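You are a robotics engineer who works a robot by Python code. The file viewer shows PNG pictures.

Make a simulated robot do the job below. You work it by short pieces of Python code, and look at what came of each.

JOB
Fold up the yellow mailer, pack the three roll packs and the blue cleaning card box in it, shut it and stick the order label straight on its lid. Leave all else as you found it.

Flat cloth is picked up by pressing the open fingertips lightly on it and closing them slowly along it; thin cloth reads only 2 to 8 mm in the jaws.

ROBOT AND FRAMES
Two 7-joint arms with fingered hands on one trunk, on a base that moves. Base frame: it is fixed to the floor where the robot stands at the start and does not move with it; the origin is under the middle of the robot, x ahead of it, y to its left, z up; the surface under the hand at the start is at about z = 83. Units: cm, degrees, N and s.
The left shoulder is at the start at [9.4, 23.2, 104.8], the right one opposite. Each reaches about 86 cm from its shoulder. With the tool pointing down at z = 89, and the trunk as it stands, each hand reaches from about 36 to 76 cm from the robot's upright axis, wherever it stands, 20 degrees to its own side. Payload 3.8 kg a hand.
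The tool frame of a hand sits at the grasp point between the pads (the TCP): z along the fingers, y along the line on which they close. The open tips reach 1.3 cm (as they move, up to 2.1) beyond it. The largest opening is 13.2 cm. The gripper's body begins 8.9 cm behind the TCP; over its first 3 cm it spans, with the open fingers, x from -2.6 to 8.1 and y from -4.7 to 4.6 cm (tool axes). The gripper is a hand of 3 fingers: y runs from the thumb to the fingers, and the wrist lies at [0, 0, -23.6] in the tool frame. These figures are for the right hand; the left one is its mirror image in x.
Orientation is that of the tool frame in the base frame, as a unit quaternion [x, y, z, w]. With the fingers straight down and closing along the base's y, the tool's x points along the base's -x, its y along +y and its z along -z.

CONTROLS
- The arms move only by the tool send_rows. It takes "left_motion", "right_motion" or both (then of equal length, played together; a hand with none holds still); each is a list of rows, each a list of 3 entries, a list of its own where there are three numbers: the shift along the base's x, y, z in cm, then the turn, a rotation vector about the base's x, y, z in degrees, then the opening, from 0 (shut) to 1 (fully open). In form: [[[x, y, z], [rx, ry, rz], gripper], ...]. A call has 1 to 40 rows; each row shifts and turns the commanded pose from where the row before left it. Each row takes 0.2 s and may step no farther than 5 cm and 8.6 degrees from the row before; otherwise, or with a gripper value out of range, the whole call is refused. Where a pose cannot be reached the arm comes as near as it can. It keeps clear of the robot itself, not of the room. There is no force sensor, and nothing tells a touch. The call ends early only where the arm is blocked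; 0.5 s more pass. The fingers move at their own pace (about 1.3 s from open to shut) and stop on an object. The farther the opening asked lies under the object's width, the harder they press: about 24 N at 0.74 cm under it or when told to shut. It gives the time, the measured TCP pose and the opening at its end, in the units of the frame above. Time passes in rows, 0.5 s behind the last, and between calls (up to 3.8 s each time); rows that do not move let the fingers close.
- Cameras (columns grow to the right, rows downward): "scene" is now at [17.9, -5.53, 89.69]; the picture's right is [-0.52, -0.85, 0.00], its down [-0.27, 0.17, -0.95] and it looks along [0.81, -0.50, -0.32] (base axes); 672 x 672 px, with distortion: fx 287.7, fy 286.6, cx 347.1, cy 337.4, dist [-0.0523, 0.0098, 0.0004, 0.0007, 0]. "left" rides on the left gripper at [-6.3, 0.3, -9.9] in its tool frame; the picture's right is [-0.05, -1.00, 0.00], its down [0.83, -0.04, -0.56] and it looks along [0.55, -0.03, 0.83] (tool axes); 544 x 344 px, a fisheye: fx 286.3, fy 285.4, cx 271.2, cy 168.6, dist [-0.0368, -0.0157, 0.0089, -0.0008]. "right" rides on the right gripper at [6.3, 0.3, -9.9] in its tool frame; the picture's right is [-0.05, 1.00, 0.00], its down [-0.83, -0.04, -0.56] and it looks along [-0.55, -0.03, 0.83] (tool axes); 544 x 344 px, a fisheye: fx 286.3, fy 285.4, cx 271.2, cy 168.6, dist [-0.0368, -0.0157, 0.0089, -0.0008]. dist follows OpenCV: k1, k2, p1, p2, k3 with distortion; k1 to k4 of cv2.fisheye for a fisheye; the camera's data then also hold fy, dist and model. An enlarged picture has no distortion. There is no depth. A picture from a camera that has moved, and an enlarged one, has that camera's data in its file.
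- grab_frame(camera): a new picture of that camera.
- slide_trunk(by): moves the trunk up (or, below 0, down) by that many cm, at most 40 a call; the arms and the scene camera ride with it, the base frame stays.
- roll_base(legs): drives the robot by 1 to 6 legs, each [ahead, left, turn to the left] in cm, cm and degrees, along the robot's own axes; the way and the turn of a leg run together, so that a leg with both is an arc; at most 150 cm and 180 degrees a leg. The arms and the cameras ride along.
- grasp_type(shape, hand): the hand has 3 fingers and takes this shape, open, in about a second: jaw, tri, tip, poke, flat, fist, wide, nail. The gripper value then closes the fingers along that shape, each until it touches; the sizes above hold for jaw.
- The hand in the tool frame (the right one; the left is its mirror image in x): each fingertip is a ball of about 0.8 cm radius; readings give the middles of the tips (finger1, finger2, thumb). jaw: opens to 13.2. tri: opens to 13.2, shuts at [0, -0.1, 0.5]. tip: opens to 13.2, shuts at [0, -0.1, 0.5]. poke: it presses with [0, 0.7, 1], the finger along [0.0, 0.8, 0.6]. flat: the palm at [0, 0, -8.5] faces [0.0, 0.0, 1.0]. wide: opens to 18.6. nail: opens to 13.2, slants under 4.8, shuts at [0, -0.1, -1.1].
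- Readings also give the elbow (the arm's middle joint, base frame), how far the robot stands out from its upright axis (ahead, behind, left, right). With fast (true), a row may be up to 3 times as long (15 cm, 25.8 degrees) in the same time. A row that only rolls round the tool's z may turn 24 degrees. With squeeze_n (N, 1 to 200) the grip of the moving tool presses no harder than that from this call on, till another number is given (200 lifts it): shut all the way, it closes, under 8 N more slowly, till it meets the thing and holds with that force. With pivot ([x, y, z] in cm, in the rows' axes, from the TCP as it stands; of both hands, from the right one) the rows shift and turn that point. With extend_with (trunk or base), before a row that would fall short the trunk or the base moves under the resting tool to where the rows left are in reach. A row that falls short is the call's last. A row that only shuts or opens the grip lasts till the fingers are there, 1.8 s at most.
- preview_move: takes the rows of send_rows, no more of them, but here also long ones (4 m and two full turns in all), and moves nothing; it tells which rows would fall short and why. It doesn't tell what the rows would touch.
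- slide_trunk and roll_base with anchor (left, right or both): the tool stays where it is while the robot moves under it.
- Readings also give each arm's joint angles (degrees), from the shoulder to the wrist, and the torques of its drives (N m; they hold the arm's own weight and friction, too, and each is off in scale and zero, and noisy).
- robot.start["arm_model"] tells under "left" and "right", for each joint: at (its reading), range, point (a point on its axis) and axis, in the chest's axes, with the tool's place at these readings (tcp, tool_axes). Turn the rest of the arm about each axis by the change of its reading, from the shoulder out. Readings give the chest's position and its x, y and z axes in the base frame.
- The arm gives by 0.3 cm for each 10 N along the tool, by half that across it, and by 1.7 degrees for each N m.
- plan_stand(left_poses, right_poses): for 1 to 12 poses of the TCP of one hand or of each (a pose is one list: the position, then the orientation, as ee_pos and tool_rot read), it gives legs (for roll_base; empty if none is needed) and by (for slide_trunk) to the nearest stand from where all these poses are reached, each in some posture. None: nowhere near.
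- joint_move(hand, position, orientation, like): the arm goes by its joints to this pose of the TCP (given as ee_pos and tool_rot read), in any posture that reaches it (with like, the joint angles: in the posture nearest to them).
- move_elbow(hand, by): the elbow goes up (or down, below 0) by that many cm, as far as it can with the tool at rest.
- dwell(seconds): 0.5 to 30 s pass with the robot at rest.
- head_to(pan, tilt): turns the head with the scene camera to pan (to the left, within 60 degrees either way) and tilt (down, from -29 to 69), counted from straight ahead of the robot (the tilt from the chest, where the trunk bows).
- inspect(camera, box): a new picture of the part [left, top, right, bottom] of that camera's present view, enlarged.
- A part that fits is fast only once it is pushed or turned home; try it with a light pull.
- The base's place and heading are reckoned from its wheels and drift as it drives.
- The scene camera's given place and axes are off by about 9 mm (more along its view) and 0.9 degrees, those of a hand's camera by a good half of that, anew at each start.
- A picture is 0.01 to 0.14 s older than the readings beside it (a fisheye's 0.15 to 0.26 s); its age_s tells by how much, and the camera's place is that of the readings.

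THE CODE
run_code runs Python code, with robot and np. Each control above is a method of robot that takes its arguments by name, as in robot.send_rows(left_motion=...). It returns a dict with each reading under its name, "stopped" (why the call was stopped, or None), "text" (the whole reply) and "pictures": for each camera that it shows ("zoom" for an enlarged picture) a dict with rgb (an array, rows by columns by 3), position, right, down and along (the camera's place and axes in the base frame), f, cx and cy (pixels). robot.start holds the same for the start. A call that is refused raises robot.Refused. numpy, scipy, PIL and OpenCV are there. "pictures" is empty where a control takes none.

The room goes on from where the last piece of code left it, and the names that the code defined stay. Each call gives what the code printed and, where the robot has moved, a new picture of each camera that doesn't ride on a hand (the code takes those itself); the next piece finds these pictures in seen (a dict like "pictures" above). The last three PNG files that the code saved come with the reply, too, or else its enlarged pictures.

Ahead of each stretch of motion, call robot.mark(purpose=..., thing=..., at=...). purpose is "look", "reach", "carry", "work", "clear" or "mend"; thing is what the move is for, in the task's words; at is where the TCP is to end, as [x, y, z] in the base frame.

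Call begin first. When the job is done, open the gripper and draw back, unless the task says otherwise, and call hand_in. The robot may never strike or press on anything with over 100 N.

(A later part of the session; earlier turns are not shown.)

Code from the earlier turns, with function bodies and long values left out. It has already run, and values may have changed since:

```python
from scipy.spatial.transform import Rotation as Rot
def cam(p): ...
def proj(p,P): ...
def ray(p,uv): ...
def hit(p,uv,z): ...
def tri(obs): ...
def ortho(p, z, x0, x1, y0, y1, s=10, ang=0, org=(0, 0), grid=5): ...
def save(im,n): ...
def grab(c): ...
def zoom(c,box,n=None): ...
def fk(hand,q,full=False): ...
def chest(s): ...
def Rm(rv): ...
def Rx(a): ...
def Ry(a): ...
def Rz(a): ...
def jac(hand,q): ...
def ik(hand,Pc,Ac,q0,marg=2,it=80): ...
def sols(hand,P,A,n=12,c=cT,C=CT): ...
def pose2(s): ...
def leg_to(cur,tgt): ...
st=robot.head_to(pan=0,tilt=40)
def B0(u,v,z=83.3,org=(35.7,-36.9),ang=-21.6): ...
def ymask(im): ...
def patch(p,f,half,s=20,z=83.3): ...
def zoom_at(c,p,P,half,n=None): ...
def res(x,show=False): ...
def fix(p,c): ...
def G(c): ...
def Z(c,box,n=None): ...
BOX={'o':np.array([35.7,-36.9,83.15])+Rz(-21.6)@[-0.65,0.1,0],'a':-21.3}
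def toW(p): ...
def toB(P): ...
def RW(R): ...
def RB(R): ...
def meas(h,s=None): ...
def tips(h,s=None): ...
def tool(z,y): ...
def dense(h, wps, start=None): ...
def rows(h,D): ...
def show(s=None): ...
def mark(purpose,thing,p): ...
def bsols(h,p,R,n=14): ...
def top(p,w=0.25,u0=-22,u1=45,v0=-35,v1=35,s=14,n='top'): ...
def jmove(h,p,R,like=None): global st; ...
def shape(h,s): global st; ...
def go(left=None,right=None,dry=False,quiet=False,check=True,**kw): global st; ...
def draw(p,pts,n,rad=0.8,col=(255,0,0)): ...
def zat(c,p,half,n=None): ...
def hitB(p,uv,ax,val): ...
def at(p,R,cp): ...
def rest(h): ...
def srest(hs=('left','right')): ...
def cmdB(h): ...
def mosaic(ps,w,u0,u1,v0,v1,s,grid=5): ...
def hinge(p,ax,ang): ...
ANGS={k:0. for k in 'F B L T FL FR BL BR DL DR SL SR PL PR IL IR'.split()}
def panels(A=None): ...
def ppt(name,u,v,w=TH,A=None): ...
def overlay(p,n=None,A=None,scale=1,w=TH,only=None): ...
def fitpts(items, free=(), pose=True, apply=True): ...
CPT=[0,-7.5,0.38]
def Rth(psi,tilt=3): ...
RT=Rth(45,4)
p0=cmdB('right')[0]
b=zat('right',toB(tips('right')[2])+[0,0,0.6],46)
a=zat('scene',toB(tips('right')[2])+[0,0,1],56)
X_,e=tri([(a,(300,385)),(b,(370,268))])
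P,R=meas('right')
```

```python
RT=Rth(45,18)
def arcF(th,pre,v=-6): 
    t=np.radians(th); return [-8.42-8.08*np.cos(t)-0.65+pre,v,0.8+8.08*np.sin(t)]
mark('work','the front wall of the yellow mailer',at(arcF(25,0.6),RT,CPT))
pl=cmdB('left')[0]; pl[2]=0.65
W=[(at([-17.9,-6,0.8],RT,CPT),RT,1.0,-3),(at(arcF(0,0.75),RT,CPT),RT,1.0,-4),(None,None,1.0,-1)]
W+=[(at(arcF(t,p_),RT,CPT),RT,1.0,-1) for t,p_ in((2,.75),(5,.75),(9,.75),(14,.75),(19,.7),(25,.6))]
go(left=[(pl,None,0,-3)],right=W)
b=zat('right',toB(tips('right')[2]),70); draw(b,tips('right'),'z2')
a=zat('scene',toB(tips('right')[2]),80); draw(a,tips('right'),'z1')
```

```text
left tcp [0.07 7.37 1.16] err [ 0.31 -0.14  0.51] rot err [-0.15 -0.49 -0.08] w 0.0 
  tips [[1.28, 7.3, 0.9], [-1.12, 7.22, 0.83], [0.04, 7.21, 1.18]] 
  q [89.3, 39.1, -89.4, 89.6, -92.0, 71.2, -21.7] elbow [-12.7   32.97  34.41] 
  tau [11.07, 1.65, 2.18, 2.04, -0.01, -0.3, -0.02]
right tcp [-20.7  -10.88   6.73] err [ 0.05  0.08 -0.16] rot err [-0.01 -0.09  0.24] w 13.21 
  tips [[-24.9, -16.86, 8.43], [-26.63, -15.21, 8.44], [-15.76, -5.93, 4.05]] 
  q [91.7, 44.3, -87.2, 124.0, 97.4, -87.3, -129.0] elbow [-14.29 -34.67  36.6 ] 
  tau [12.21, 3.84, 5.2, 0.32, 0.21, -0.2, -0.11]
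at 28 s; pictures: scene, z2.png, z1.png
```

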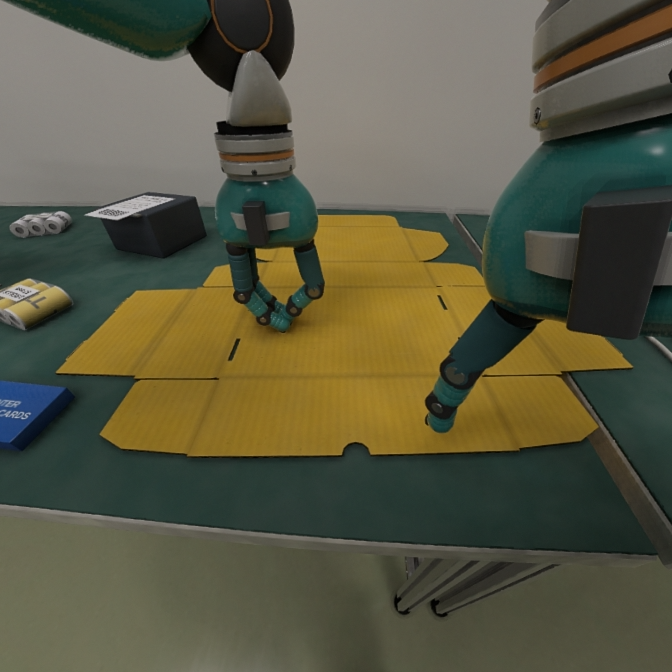

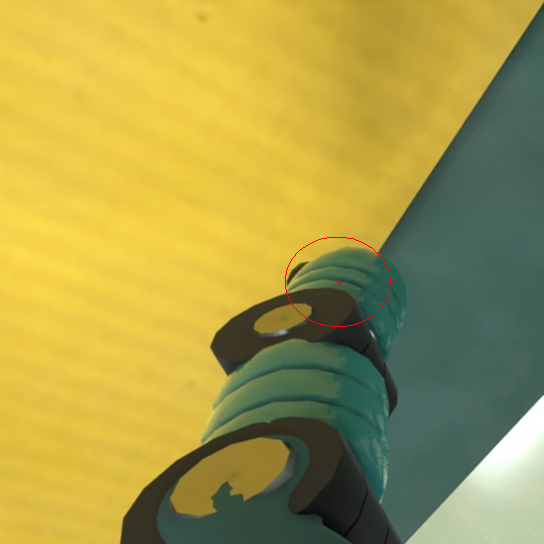

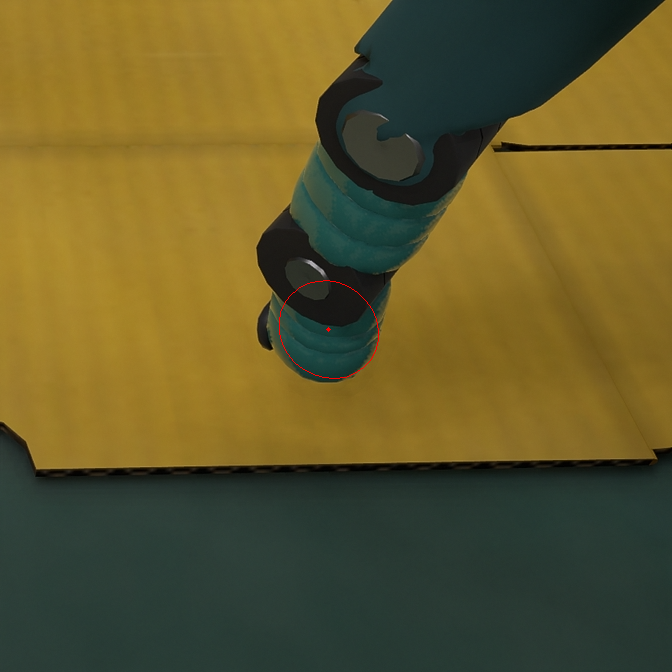

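```python
BOX['o']=toW([0.1,-0.1,0]); BOX['a']+=0.5
s_=G('scene'); overlay(s_,'a',scale=2)
g1=Z('scene',[540,350,672,482],'z1')
g2=zat('right',[-14,-21,0],100,'z2')
save(mosaic([G('right'),g2],0,-26,0,-34,-8,36),'top')
```

```text
at 28 s; pictures: z1.png, z2.png, top.png
```

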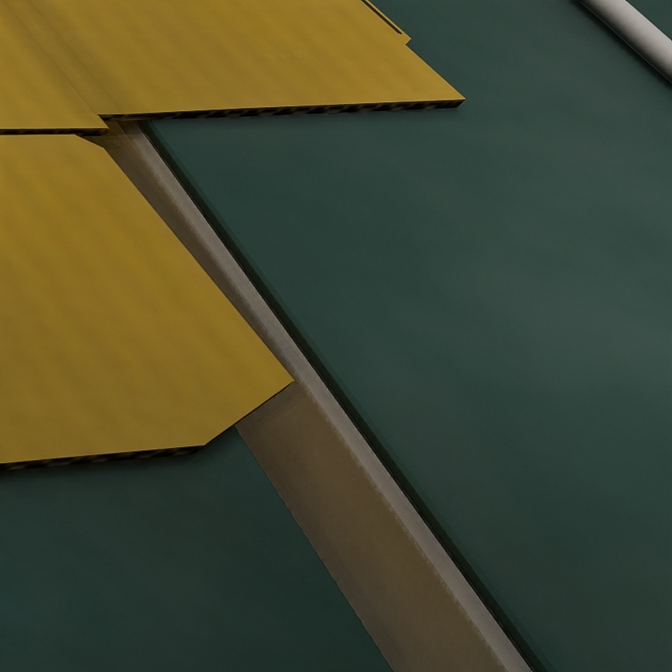

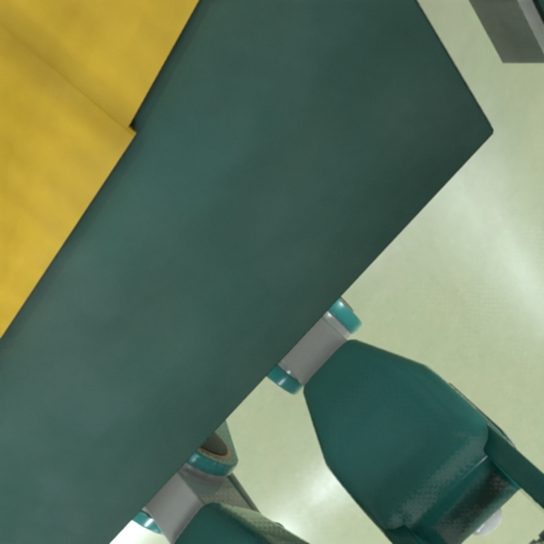

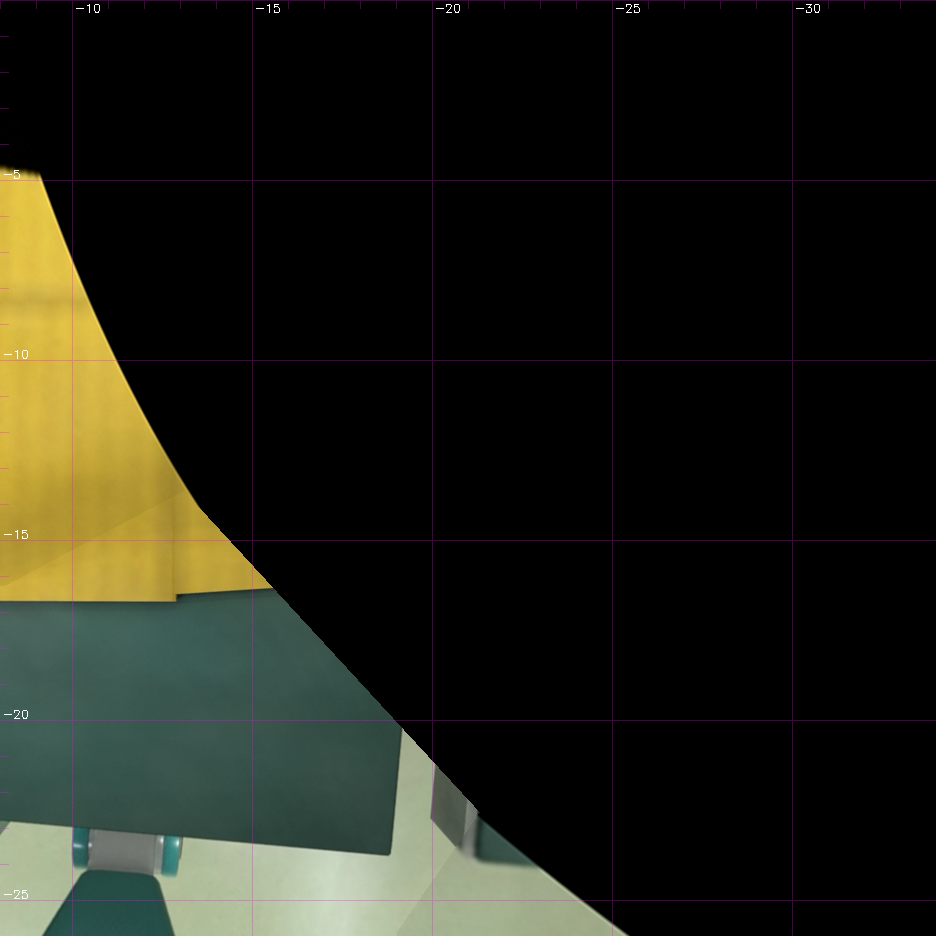

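```python
def Rsc(az,al,roll=0):
    # hand points toward azimuth az (deg from +u, ccw), tilted al from straight down; thumb below
    d=np.array([np.cos(np.radians(az)),np.sin(np.radians(az)),0]); a=np.radians(al)
    return tool(d*np.sin(a)+[0,0,-np.cos(a)],d*np.cos(a)+[0,0,np.sin(a)])@Rz(roll)
def gapv(u): return -20.05-0.089*(u+23.7)
RS=Rsc(45,36); CP5=[0,-4.15,0.8]
mark('mend','the front right ear of the yellow mailer',at([-18,gapv(-18),2],RS,CP5))
shape('right','jaw')
Wp=[([-18.5,-15,8.5],Rsc(165,0),0.8),([-17.5,-18.5,8],Rsc(105,15),0.6),(at([-18,gapv(-18),2.0],RS,CP5),RS,0.5)]
go(right=Wp)
print(st['right_fingertips']); srest(['right'])
b=zat('right',toB(tips('right')[2]),80); draw(b,tips('right'),'z2')
a=zat('scene',toB(tips('right')[2]),70); draw(a,tips('right'),'z1')
```

```text
24 rows; right hand would fall short: row 24 (row 24: joint 4 at its end (1 is at the shoulder); short by 0.3 cm and 7.0 degrees; another posture of the arm reaches the last pose; with extend_with the robot looks for a place from which the rows are in reach)
right fingertips at the last pose, as now bent (base frame): [[19.8, -44.9, 92.1], [20.8, -47.0, 92.1], [9.4, -51.3, 83.5]]
Traceback (most recent call last):
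  File "code36", line 11, in <module>
    go(right=Wp)
    ~~^^^^^^^^^^
  File "code19", line 14, in go
    if bad: raise RuntimeError('preview falls short')
            ^^^^^^^^^^^^^^^^^^^^^^^^^^^^^^^^^^^^^^^^^
RuntimeError: preview falls short
at 29 s; pictures: scene
```

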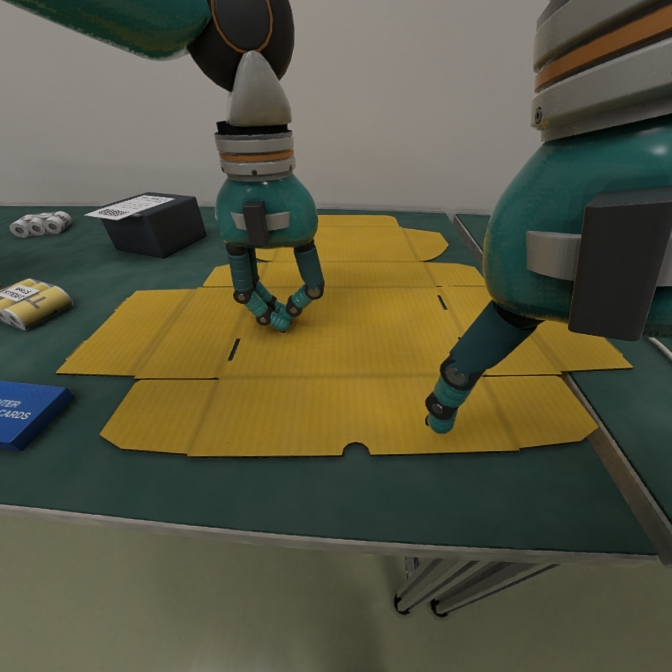

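```python
RS=Rsc(60,35)
Wp=[([-17.5,-15,8.5],Rsc(170,0),0.8),([-16.5,-17.5,8],Rsc(115,15),0.6),(at([-18,gapv(-18),2.0],RS,CP5),RS,0.5)]
go(right=Wp+[(at([-18,gapv(-18),-0.4],RS,CP5),RS,0.5)],dry=True)
go(right=Wp)
print(st['right_fingertips']); srest(['right'])
b=zat('right',toB(tips('right')[2]),80); draw(b,tips('right'),'z2')
a=zat('scene',toB(tips('right')[2]),70); draw(a,tips('right'),'z1')
```

```text
23 rows; every row is in reach
left tcp [0.03 7.47 1.16] err [ 0.31 -0.14  0.51] rot err [-0.14 -0.6  -0.08] w 0.0 
  tips [[1.24, 7.39, 0.9], [-1.15, 7.33, 0.83], [0.01, 7.31, 1.18]] 
  q [89.2, 39.1, -89.4, 89.5, -92.0, 71.2, -21.8] elbow [-12.43  33.25  34.44] 
  tau [11.09, 1.61, 2.4, 1.62, -0.1, -0.37, -0.1]
right tcp [-16.43 -17.82   5.  ] err [ 0.1   0.2  -0.04] rot err [-0.1  -0.26  0.48] w 6.56 
  tips [[-15.67, -14.02, 6.91], [-13.58, -15.24, 6.99], [-17.97, -20.64, 2.28]] 
  q [58.8, 91.4, -79.9, 142.7, 57.6, -31.4, 15.5] elbow [-35.41 -53.36  37.3 ] 
  tau [6.81, 6.98, 4.24, 1.59, -0.09, 0.57, -0.13]
[[1.2, 4.11, 0.54], [-1.22, 4.12, 0.47], [-0.04, -4.19, 0.38]]
right rest [-16.28 -17.81   5.1 ] err [0.25 0.2  0.07] rot [-0.1  -0.49  0.33] tips [[-15.52, -14.02, 7.02], [-13.43, -15.25, 7.1], [-17.81, -20.63, 2.38]]
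at 34 s; pictures: scene, z2.png, z1.png
```

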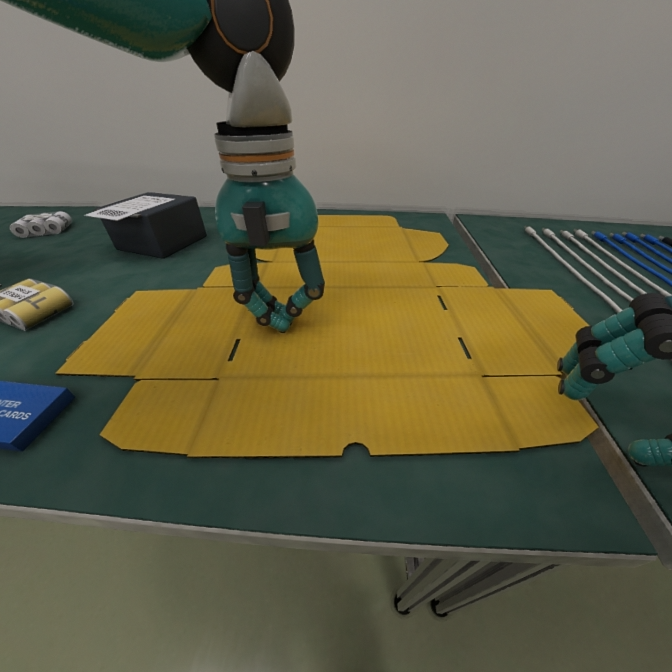

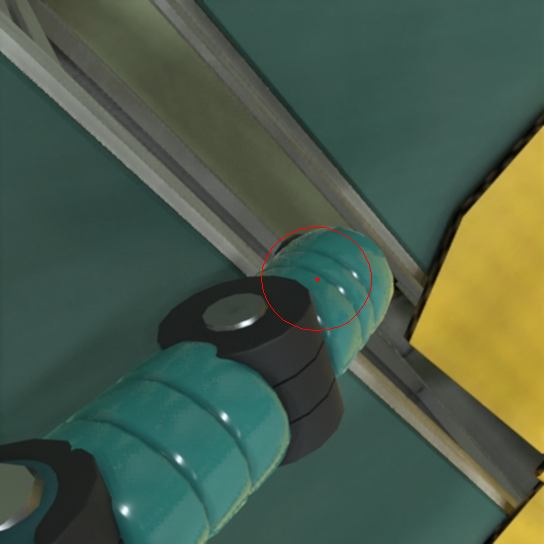

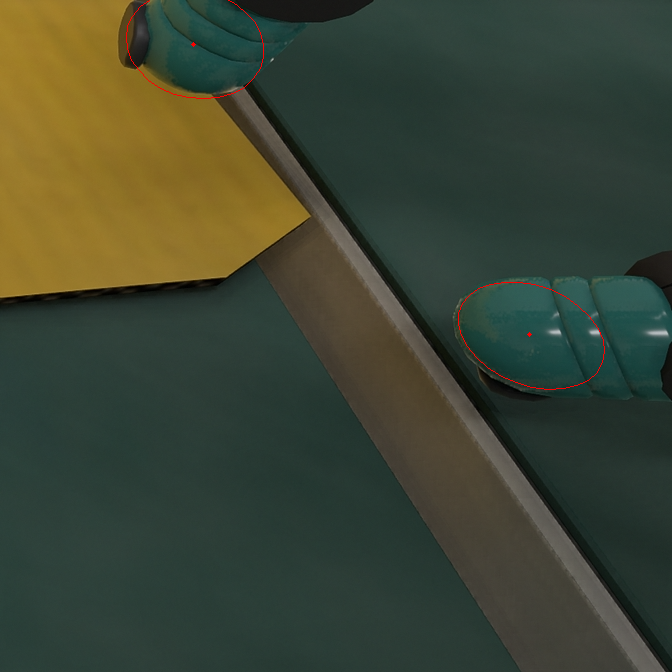

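```python
print('right cam at',toB(b['position']))
print('left mat edge',hitB(b,[[197,0],[425,280]],2,0), 'left table side',hitB(b,[[160,0],[330,205]],2,-0.4))
print('right mat edge',hitB(b,[[0,57],[500,515]],2,0),'right table side',hitB(b,[[0,20],[512,505]],2,-0.4))
print('ear corner',hitB(b,[[411,343],[465,213]],2,0.27))
print('scene: left mat',hitB(a,[[258,262],[520,671]],2,0),'right mat',hitB(a,[[253,85],[671,640]],2,0),'right rim low',hitB(a,[[310,220],[636,671]],2,-0.5),'ear',hitB(a,[[310,217],[227,277]],2,0.27))
X_,e=tri([(a,(527,336)),(b,(338,280))]); print('ball',toB(X_),e)
```

```text
right cam at [-24.47 -19.52  13.15]
left mat edge [[-21.28 -18.82   0.  ]
 [-14.82 -19.52   0.  ]] left table side [[-21.51 -19.19  -0.4 ]
 [-17.27 -19.71  -0.4 ]]
right mat edge [[-22.34 -21.23   0.  ]
 [ -7.75 -22.67   0.  ]] right table side [[-22.59 -20.89  -0.4 ]
 [ -7.15 -22.36  -0.4 ]]
ear corner [[-14.16 -20.66   0.27]
 [-15.47 -18.01   0.27]]
scene: left mat [[-15.38 -19.32   0.  ]
 [-21.93 -18.69   0.  ]] right mat [[-11.32 -22.08   0.  ]
 [-21.6  -21.35   0.  ]] right rim low [[-14.23 -21.5   -0.5 ]
 [-21.86 -20.95  -0.5 ]] ear [[-14.62 -20.73   0.27]
 [-15.81 -18.27   0.27]]
ball [-17.97 -20.41   2.5 ] [0.12, 0.12]
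at 34 s; pictures: none, as the robot has not moved
```

```python
CP5=[-0.04,-4.19,0.38]
mark('work','the front right ear of the yellow mailer',at([-15,-20.75,-0.25],RS,CP5))
go(right=[(at([-17.3,-20.65,0.5],RS,CP5),RS,0.5,-2),(at([-16.8,-20.7,-0.25],RS,CP5),RS,0.5,-2),(at([-15.0,-20.85,-0.25],RS,CP5),RS,0.5,-4)])
print(st['right_fingertips']); srest(['right'])
b=zat('right',toB(tips('right')[2]),80); draw(b,tips('right'),'z2')
a=zat('scene',toB(tips('right')[2]),60); draw(a,tips('right'),'z1')
```

```text
left tcp [0.04 7.48 1.16] err [ 0.31 -0.13  0.51] rot err [-0.14 -0.6   0.04] w 0.0 
  tips [[1.23, 7.38, 0.84], [-1.14, 7.35, 0.83], [0.01, 7.32, 1.18]] 
  q [89.2, 39.0, -89.4, 89.4, -92.0, 71.1, -21.8] elbow [-12.43  33.25  34.44] 
  tau [10.6, 1.66, 2.48, 2.53, 0.21, -0.05, -0.1]
right tcp [-13.77 -17.88   2.5 ] err [-0.34  0.17  0.04] rot err [0.02 0.31 0.11] w 6.54 
  tips [[-12.97, -14.1, 4.41], [-10.88, -15.33, 4.46], [-15.27, -20.59, -0.29]] 
  q [59.0, 86.1, -81.2, 135.3, 60.1, -30.3, 11.8] elbow [-33.06 -53.06  35.53] 
  tau [8.45, 9.53, 5.18, -2.36, -1.1, -0.05, -0.48]
[[1.2, 4.11, 0.54], [-1.22, 4.12, 0.47], [-0.06, -4.14, 0.52]]
right rest [-13.64 -17.96   2.47] err [-0.22  0.09  0.  ] rot [-0.    0.26  0.02] tips [[-12.84, -14.17, 4.38], [-10.76, -15.41, 4.43], [-15.15, -20.67, -0.33]]
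at 36 s; pictures: scene, z2.png, z1.png
```

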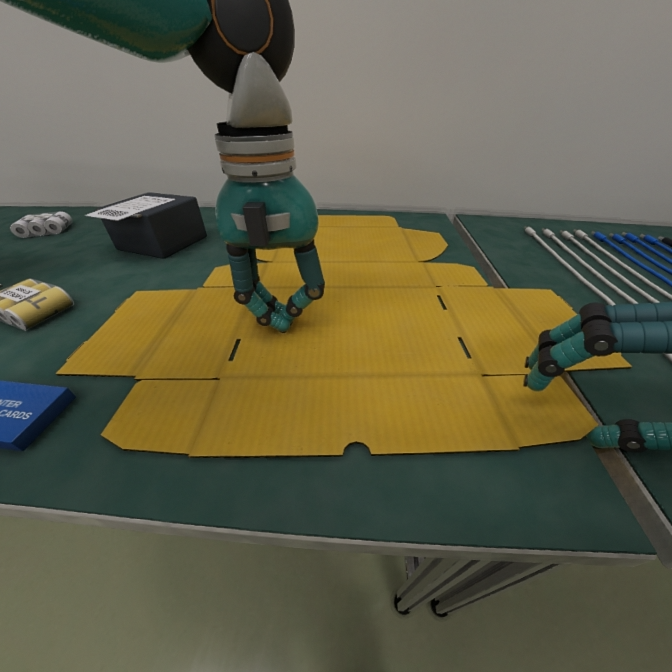

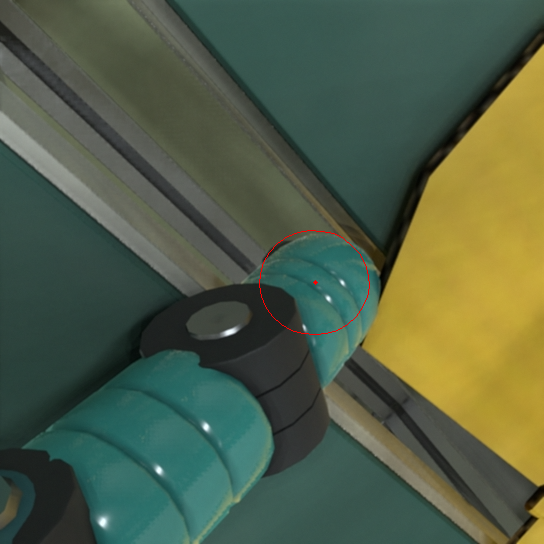

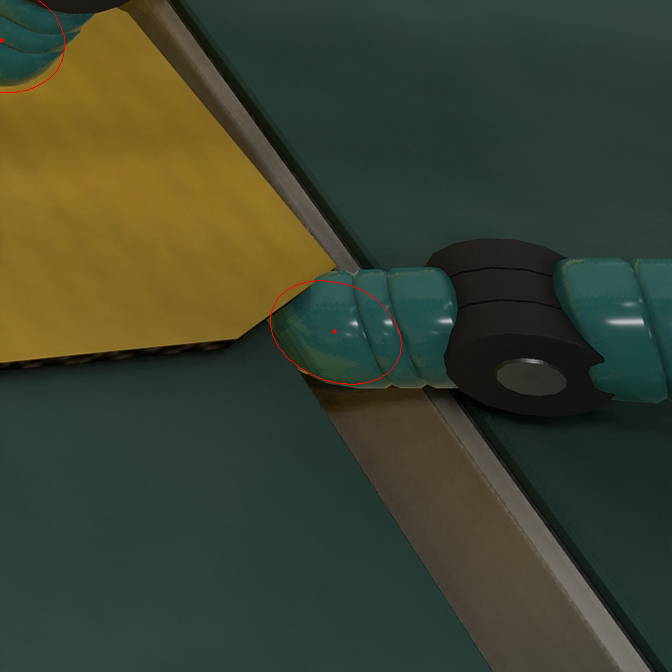

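```python
R1=Rsc(60,42);R2=Rsc(60,52)
go(right=[(at([-15.0,-20.75,0.5],R1,CP5),R1,0.5,-2),(at([-14.7,-20.25,1.6],R2,CP5),R2,0.5,-3)])
print(st['right_fingertips']); srest(['right'])
b=zat('right',toB(tips('right')[2]),110); overlay(b,'z2')
a=zat('scene',toB(tips('right')[2])+[0,4,0],90); overlay(a,'z1')
```

```text
left tcp [0.04 7.47 1.16] err [ 0.32 -0.14  0.51] rot err [-0.14 -0.6  -0.08] w 0.0 
  tips [[1.23, 7.37, 0.84], [-1.14, 7.34, 0.83], [0.02, 7.31, 1.18]] 
  q [89.2, 39.1, -89.4, 89.5, -92.0, 71.2, -21.8] elbow [-12.43  33.25  34.44] 
  tau [11.15, 1.43, 2.55, 1.62, 0.0, -0.31, -0.07]
right tcp [-13.6  -18.26   5.17] err [-0.01 -0.    0.03] rot err [-0.19 -0.35  0.11] w 6.48 
  tips [[-13.19, -15.09, 8.07], [-11.11, -16.33, 8.14], [-14.62, -20.19, 1.7]] 
  q [51.6, 93.0, -82.4, 134.1, 57.9, -4.8, 5.6] elbow [-36.9  -53.75  37.07] 
  tau [7.05, 7.65, 4.9, 1.78, -0.05, 0.95, -0.18]
[[1.2, 4.11, 0.54], [-1.22, 4.12, 0.47], [-0.06, -4.08, 0.42]]
right rest [-13.38 -18.36   4.97] err [ 0.21 -0.1  -0.16] rot [-0.13 -0.46  0.14] tips [[-12.98, -15.19, 7.87], [-10.9, -16.44, 7.94], [-14.39, -20.28, 1.49]]
at 38 s; pictures: scene, z2.png, z1.png
```

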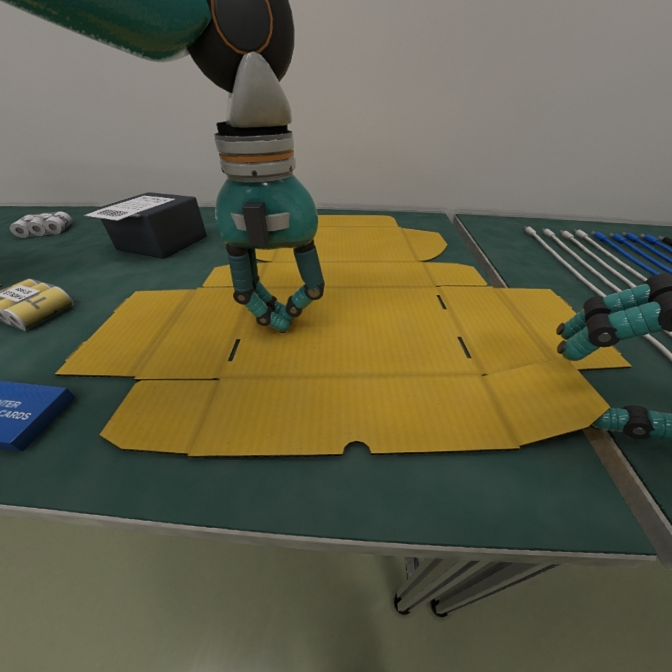

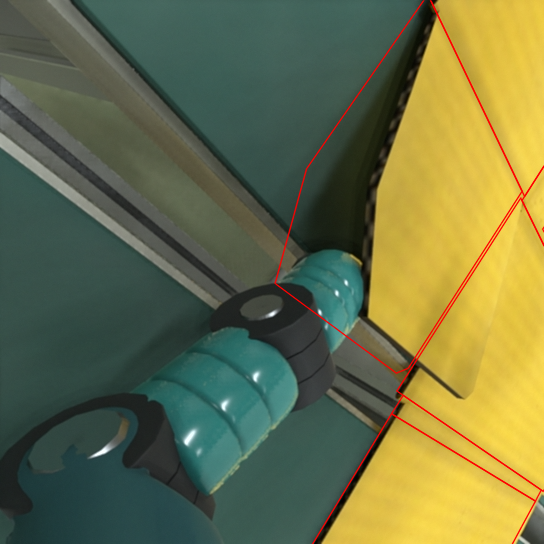

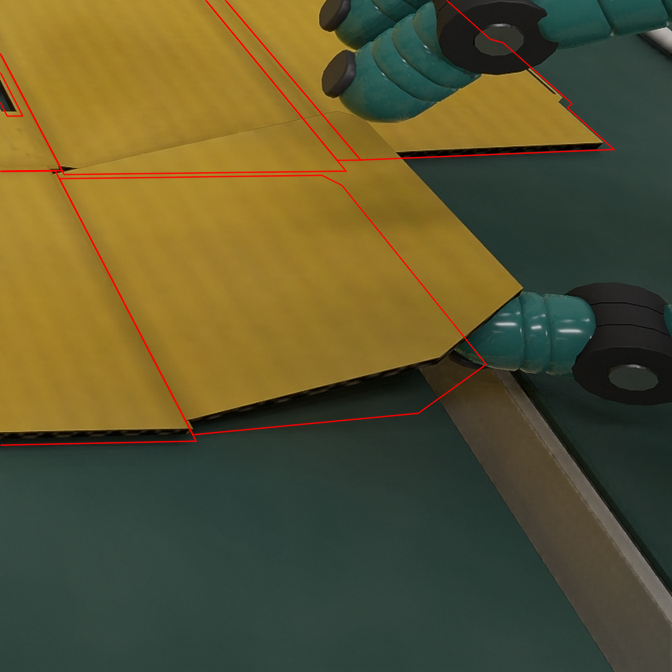

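```python
s_=G('scene')
fitpts([(a,(523,291),'FR',-14.75,-20.8),(a,(438,357),'FR',-15.95,-18.3),(a,(189,421),'FR',-16.35,-12.8),(a,(601,143),'IR',-7.85,-29.85),(s_,(57,374),'IL',-7.85,29.85),(s_,(100,437),'FL',-14.75,20.8),(b,(369,316),'FR',-14.75,-20.8),(b,(379,187),'FR',-15.95,-18.3)],free=['FR','F'])
X_,e=tri([(a,(498,328)),(b,(328,285))]); print('ball',toB(X_),e, toB(tips('right')[2]),ppt('FR',-14.75,-20.8,0))
```

```text
d pose [0.23 0.03 0.3 ] {'FR': np.float64(18.6), 'F': np.float64(0.6)} res [0.13 0.07 0.03 0.12 0.18 0.12 0.12 0.12]
ball [-14.99 -20.23   1.68] [0.02, 0.02] [-14.95 -20.14   1.7 ] [-14.73 -20.42   2.63]
at 38 s; pictures: none, as the robot has not moved
```

```python
def CPg(g): return [0,-0.9-6.6*g,0.4]
def dirv(az,al): 
    az,al=np.radians([az,al]); return np.array([np.cos(az)*np.sin(al),np.sin(az)*np.sin(al),-np.cos(al)])
def ear_n(name,A): return panels(A)[name][0][:3,2]
RP=tool(dirv(62,50),ear_n('FR',{'FR':39,'F':0}))
Rmid=Rsc(61,51,8); print(np.degrees(Rot.from_matrix(Rsc(62,50).T@RP).as_rotvec()))
Rmid=Rot.from_rotvec(Rot.from_matrix(RP@R2.T).as_rotvec()*0.5).as_matrix()@R2
mark('work','the front wall of the yellow mailer',at([-14.2,-16,1.5],RP,CPg(0.02)))
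go(right=[(at([-14.5,-18.2,1.5],Rmid,CPg(0.5)),Rmid,0.5,-3),(at([-14.2,-16.0,1.45],RP,CPg(0.42)),RP,0.42,-3),(at([-14.2,-16.0,1.5],RP,CPg(0.02)),RP,0.0,-6),(None,None,0,-2)],squeeze_n=12)
print(st['right_fingertips']); srest(['right'])
b=zat('right',toB(tips('right')[2]),130); overlay(b,'z2',A={'FR':39})
a=zat('scene',toB(tips('right')[2])+[0,2,1],90); overlay(a,'z1',A={'FR':39})
```

```text
[  0.     0.   -17.23]
left tcp [-0.15  7.45  1.16] err [ 0.31 -0.14  0.51] rot err [-0.05 -0.47 -0.08] w 0.0 
  tips [[1.04, 7.33, 0.84], [-1.34, 7.32, 0.83], [-0.18, 7.29, 1.18]] 
  q [89.2, 39.1, -89.4, 89.5, -92.0, 71.2, -21.8] elbow [-12.49  33.29  34.44] 
  tau [11.01, 1.61, 2.51, 2.14, 0.01, -0.41, -0.03]
right tcp [-14.06 -15.58   2.38] err [ 0.25 -0.01 -0.13] rot err [-0.09 -0.13  0.11] w 2.1 
  tips [[-15.05, -14.25, 2.88], [-12.78, -14.89, 3.46], [-13.99, -16.39, 1.41]] 
  q [49.8, 85.8, -80.8, 132.5, 46.6, -10.6, -2.6] elbow [-35.26 -53.39  33.75] 
  tau [7.71, 7.42, 4.88, 3.2, 0.01, 1.08, -0.13]
[[1.17, 1.25, 0.22], [-1.25, 1.29, 0.23], [-0.07, -1.26, 0.1]]
right rest [-13.91 -15.71   2.31] err [ 0.41 -0.14 -0.2 ] rot [-0.1  -0.3   0.29] tips [[-14.89, -14.38, 2.81], [-12.63, -15.01, 3.39], [-13.83, -16.52, 1.34]]
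at 42 s; pictures: scene, z2.png, z1.png
```

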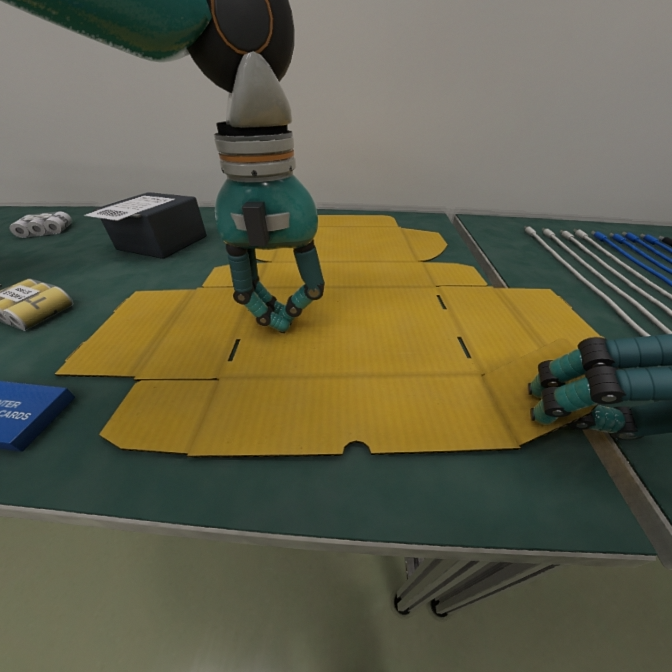

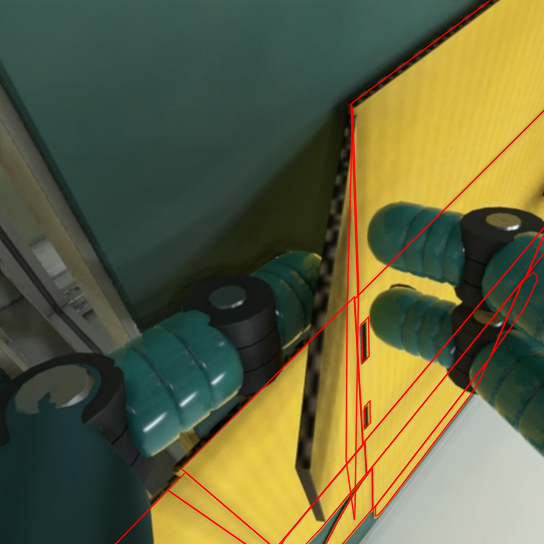

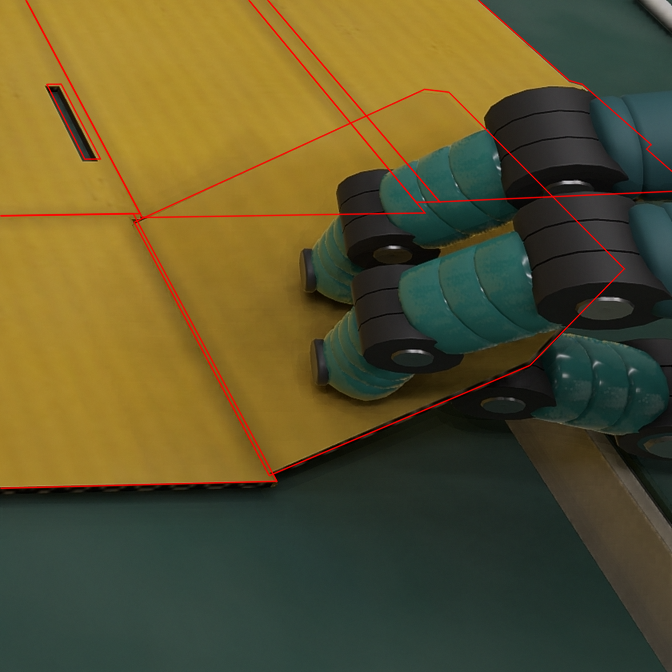

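```python
go(right=[(None,None,0,-1)],squeeze_n=9,quiet=True)
print(st['right_grip_width'],st['right_fingertips'],toB(tips('right')))
b=zat('right',toB(tips('right')[2]),130); overlay(b,'z2',A={'FR':35})
```

```text
0.87 [[1.15, 0.91, 0.25], [-1.2, 0.83, 0.24], [-0.09, -0.82, 0.21]] [[-15.12 -14.47   2.74]
 [-12.93 -15.19   3.23]
 [-14.02 -16.03   1.79]]
at 43 s; pictures: scene, z2.png
```

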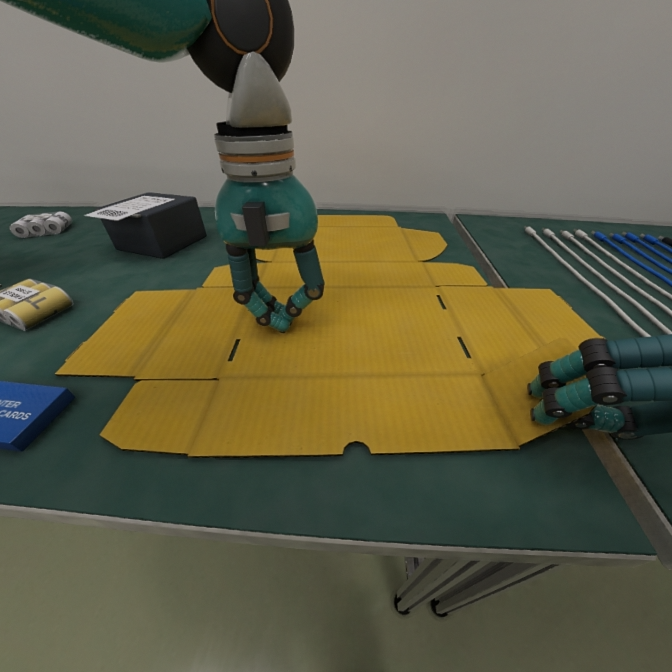

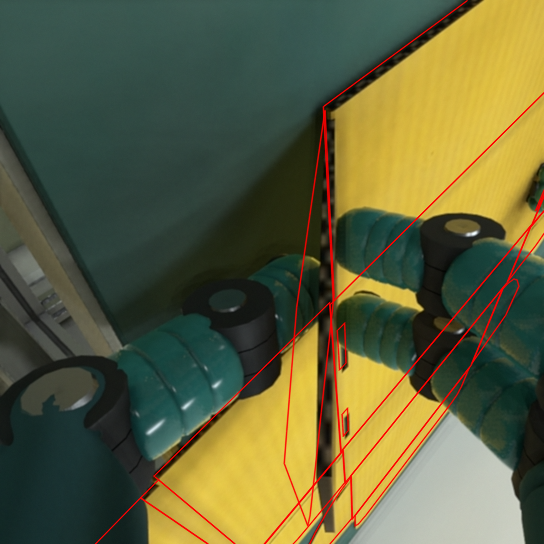

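```python
def T_of(p,R):
    T=np.eye(4); T[:3,:3]=R; T[:3,3]=p; return T
def grasp_rel(h,name,A): 
    p,R=cmdB(h); return np.linalg.inv(panels(A)[name][0])@T_of(p,R)
def follow(Grel,name,As,g=0,n=-1):
    out=[]
    for A in As:
        T=panels(A)[name][0]@Grel; out.append((T[:3,3],T[:3,:3],g,n))
    return out
ANGS['F']=0.5; ANGS['FR']=39
GF=grasp_rel('right','FR',{})
sched=lambda th:{'F':th,'FR':float(np.interp(th,[0,25,85,130],[39,39,3,0]))}
Wall=follow(GF,'FR',[sched(t) for t in np.arange(5,126,6)])
go(right=Wall,dry=True)
mark('work','the front wall of the yellow mailer',Wall[8][0])
go(right=Wall[:9])
ANGS.update(sched(53))
overlay(G('scene'),'a',scale=2)
```

```text
21 rows; every row is in reach
left tcp [0.01 7.27 1.21] err [ 0.48 -0.31  0.56] rot err [-0.5  -0.54 -0.08] w 0.0 
  tips [[1.2, 7.16, 0.89], [-1.15, 7.18, 1.01], [-0.01, 7.11, 1.23]] 
  q [89.2, 39.0, -89.3, 89.3, -92.1, 70.9, -21.8] elbow [-12.28  33.18  34.11] 
  tau [10.73, 2.86, 1.43, 2.14, 0.47, 1.0, -0.11]
right tcp [-10.87 -16.08   5.61] err [-0.03  0.04 -0.11] rot err [ 0.05 -0.9   0.32] w 0.51 
  tips [[-11.42, -15.37, 6.43], [-9.3, -15.43, 5.13], [-11.68, -16.3, 4.9]] 
  q [63.7, 76.9, -82.5, 103.5, 151.6, -47.5, -51.0] elbow [-29.35 -50.68  33.22] 
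  tau [11.14, 7.3, 7.38, 0.09, 1.3, 0.45, 0.1]
at 45 s; pictures: scene, a.png
```

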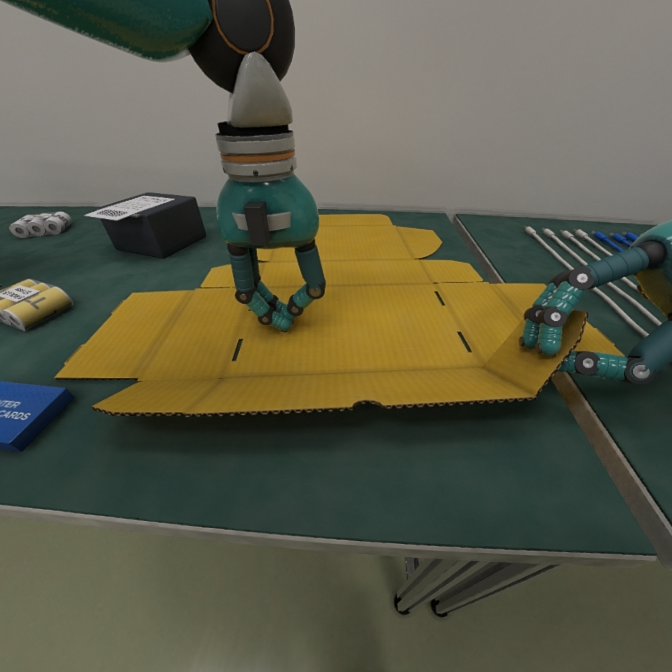

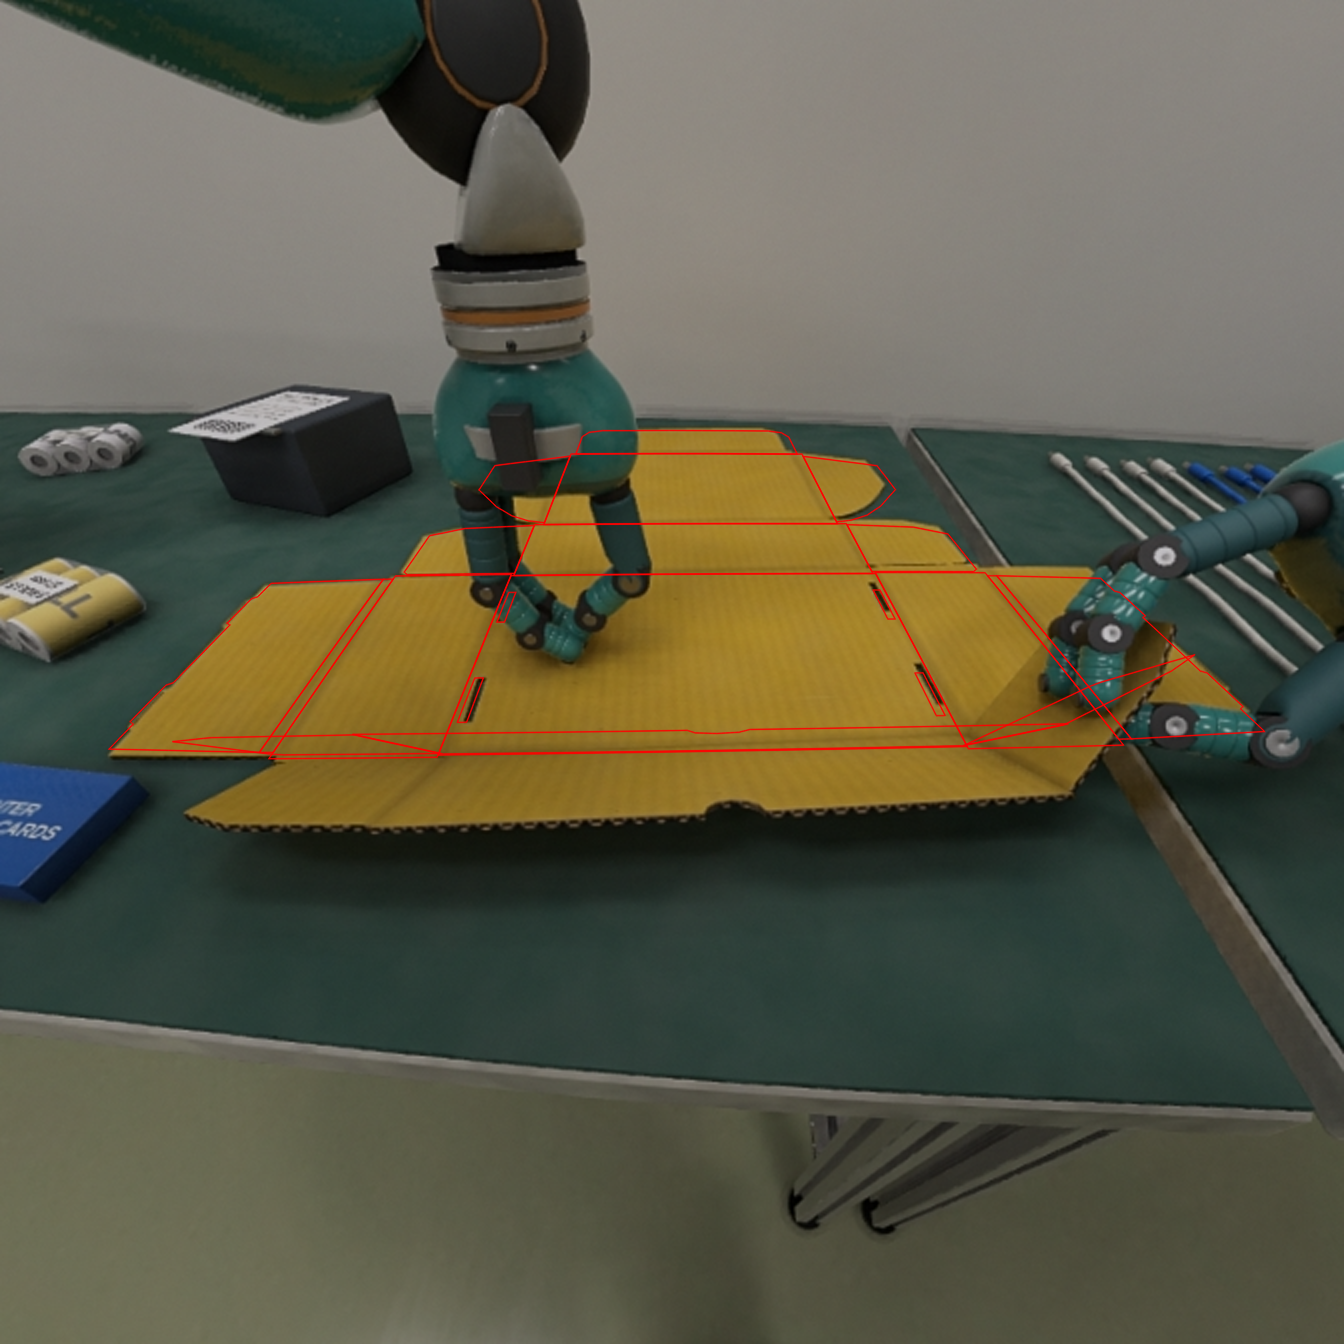

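```python
s2=G('scene')
def h2(x,y): return ((x+0.5)/2-0.5,(y+0.5)/2-0.5)
ANGS.update(F=25,FR=50)
fitpts([(s2,h2(110,755),'IL',-7.85,29.85),(s2,h2(266,587),'IL',7.85,29.85),(s2,h2(1090,568),'IR',7.85,-29.85),(s2,h2(884,484),'DR',23.8,-19.2),
 (s2,h2(185,814),'FL',-14.75,20.8),(s2,h2(706,813),'F',-16.5,1.1),(s2,h2(768,809),'F',-16.5,-1.1),(s2,h2(1070,791),'F',-16.5,-12.8),(s2,h2(1168,622),'FR',-14.75,-20.8)],free=['F','FR','FL'])
overlay(s2,'a',scale=2)
b=zat('right',toB(tips('right')[2]),160); overlay(b,'z2')
Tn=panels()['FR'][0]; print((np.linalg.inv(Tn)@np.c_[toB(tips('right')),np.ones(3)].T).T)
```

```text
d pose [ 0.51 -0.14  1.84] {'F': np.float64(29.5), 'FR': np.float64(52.1), 'FL': np.float64(-0.7)} res [0.01 0.05 0.15 0.08 0.01 0.03 0.05 0.1  0.1 ]
[[-15.   -16.83   0.68   1.  ]
 [-12.52 -16.83   0.53   1.  ]
 [-14.49 -16.23  -0.95   1.  ]]
at 45 s; pictures: a.png, z2.png
```

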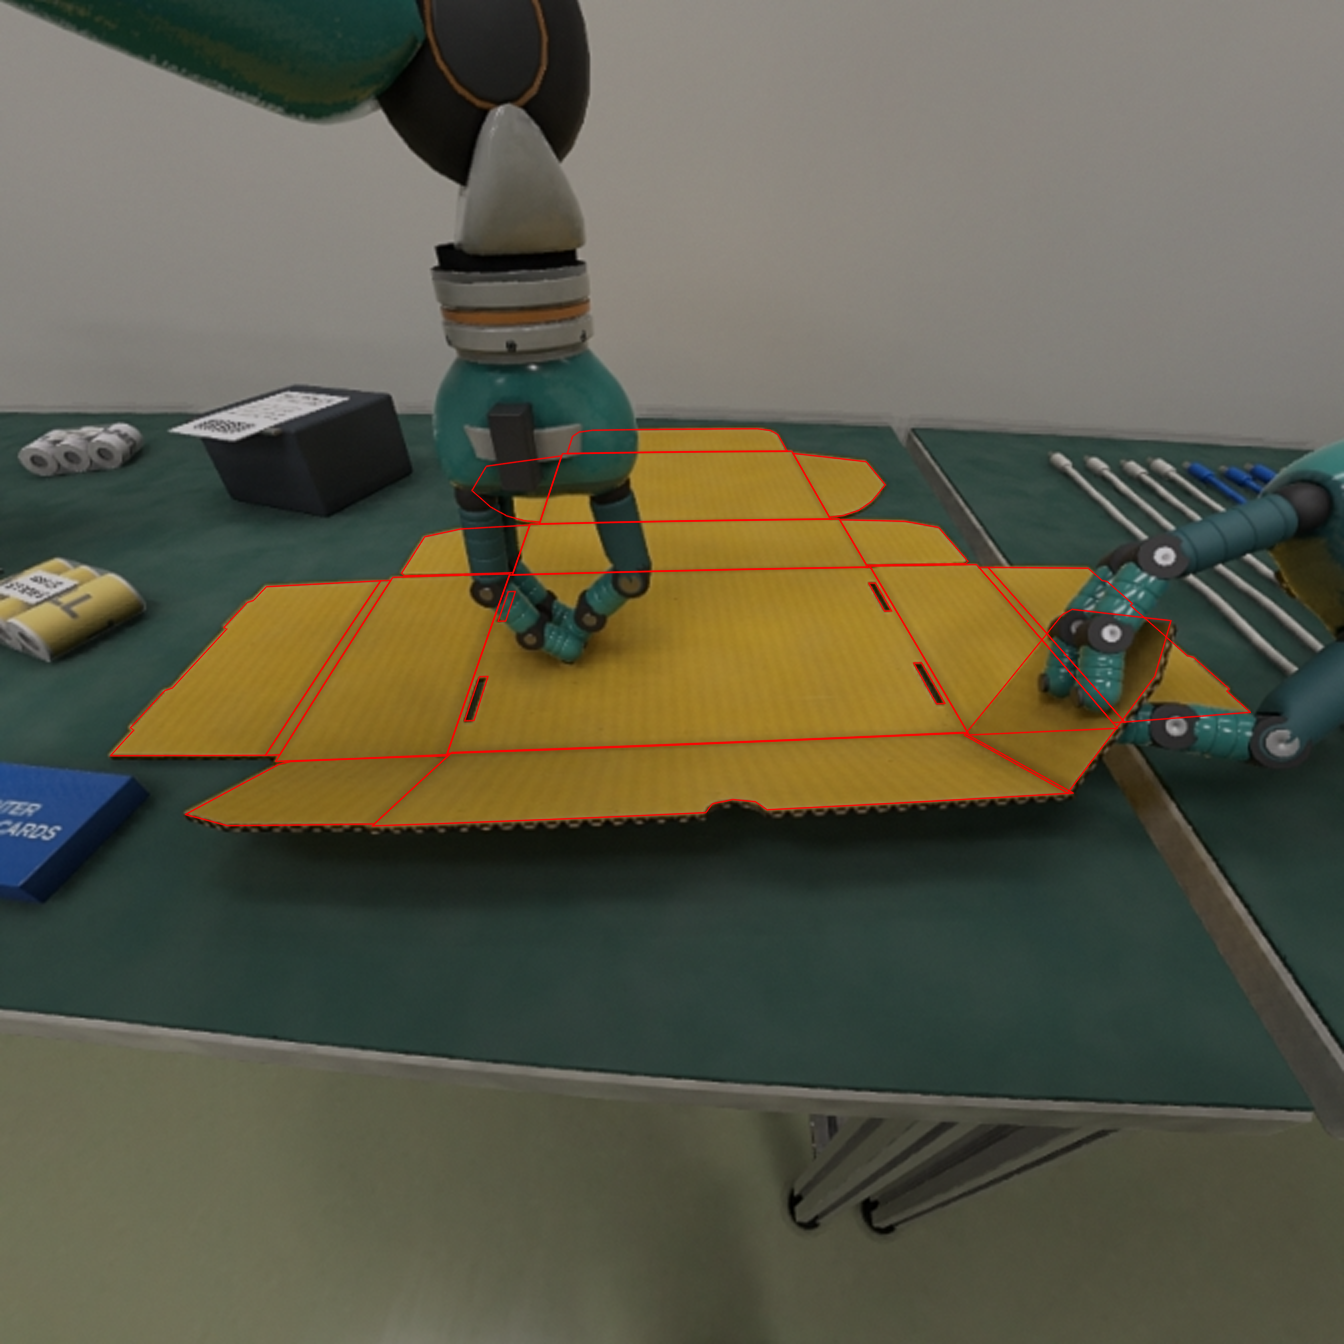

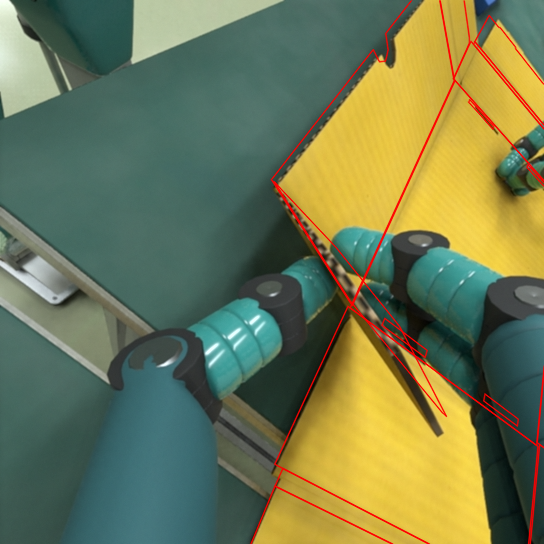

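```python
pc,Rc_=cmdB('right'); q_=np.linalg.inv(panels()['FR'][0])@np.r_[pc,1]; print(q_)
Wn=[((panels({'F':t,'FR':52})['FR'][0]@q_)[:3],Rc_,0,-1) for t in (33,39,45,51,57,62)]
print([w[0] for w in Wn])
pl=cmdB('left')[0]; pl[2]=0.45
go(left=[(pl,None,0,-2)],right=Wn,squeeze_n=200)
ANGS.update(F=62)
s2=G('scene'); overlay(s2,'a',scale=2)
```

```text
[-14.16 -17.02  -0.14   1.  ]
[array([-11.52, -15.62,   5.91]), array([-10.9 , -15.62,   6.21]), array([-10.25, -15.62,   6.43]), array([ -9.58, -15.62,   6.59]), array([ -8.9 , -15.62,   6.67]), array([ -8.33, -15.62,   6.69])]
left tcp [-0.11  7.59  1.34] err [ 0.62 -0.16  0.89] rot err [-0.25 -0.84  0.15] w 0.0 
  tips [[1.08, 7.45, 1.03], [-1.28, 7.54, 1.13], [-0.14, 7.43, 1.36]] 
  q [89.4, 39.3, -89.2, 89.4, -92.2, 71.0, -21.8] elbow [-11.65  33.8   34.35] 
  tau [7.69, 0.74, 0.2, 3.62, 1.17, 0.72, -0.06]
right tcp [ -8.48 -15.59   6.49] err [-0.16  0.02 -0.2 ] rot err [ 0.13 -0.04  1.19] w 0.51 
  tips [[-9.01, -14.88, 7.32], [-6.99, -15.1, 5.92], [-9.14, -15.79, 5.99]] 
  q [61.4, 72.5, -74.1, 95.9, 147.3, -54.9, -45.6] elbow [-29.84 -48.58  31.44] 
  tau [14.32, 7.0, 9.09, -0.42, 1.68, 1.66, -0.05]
at 47 s; pictures: scene, a.png
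```

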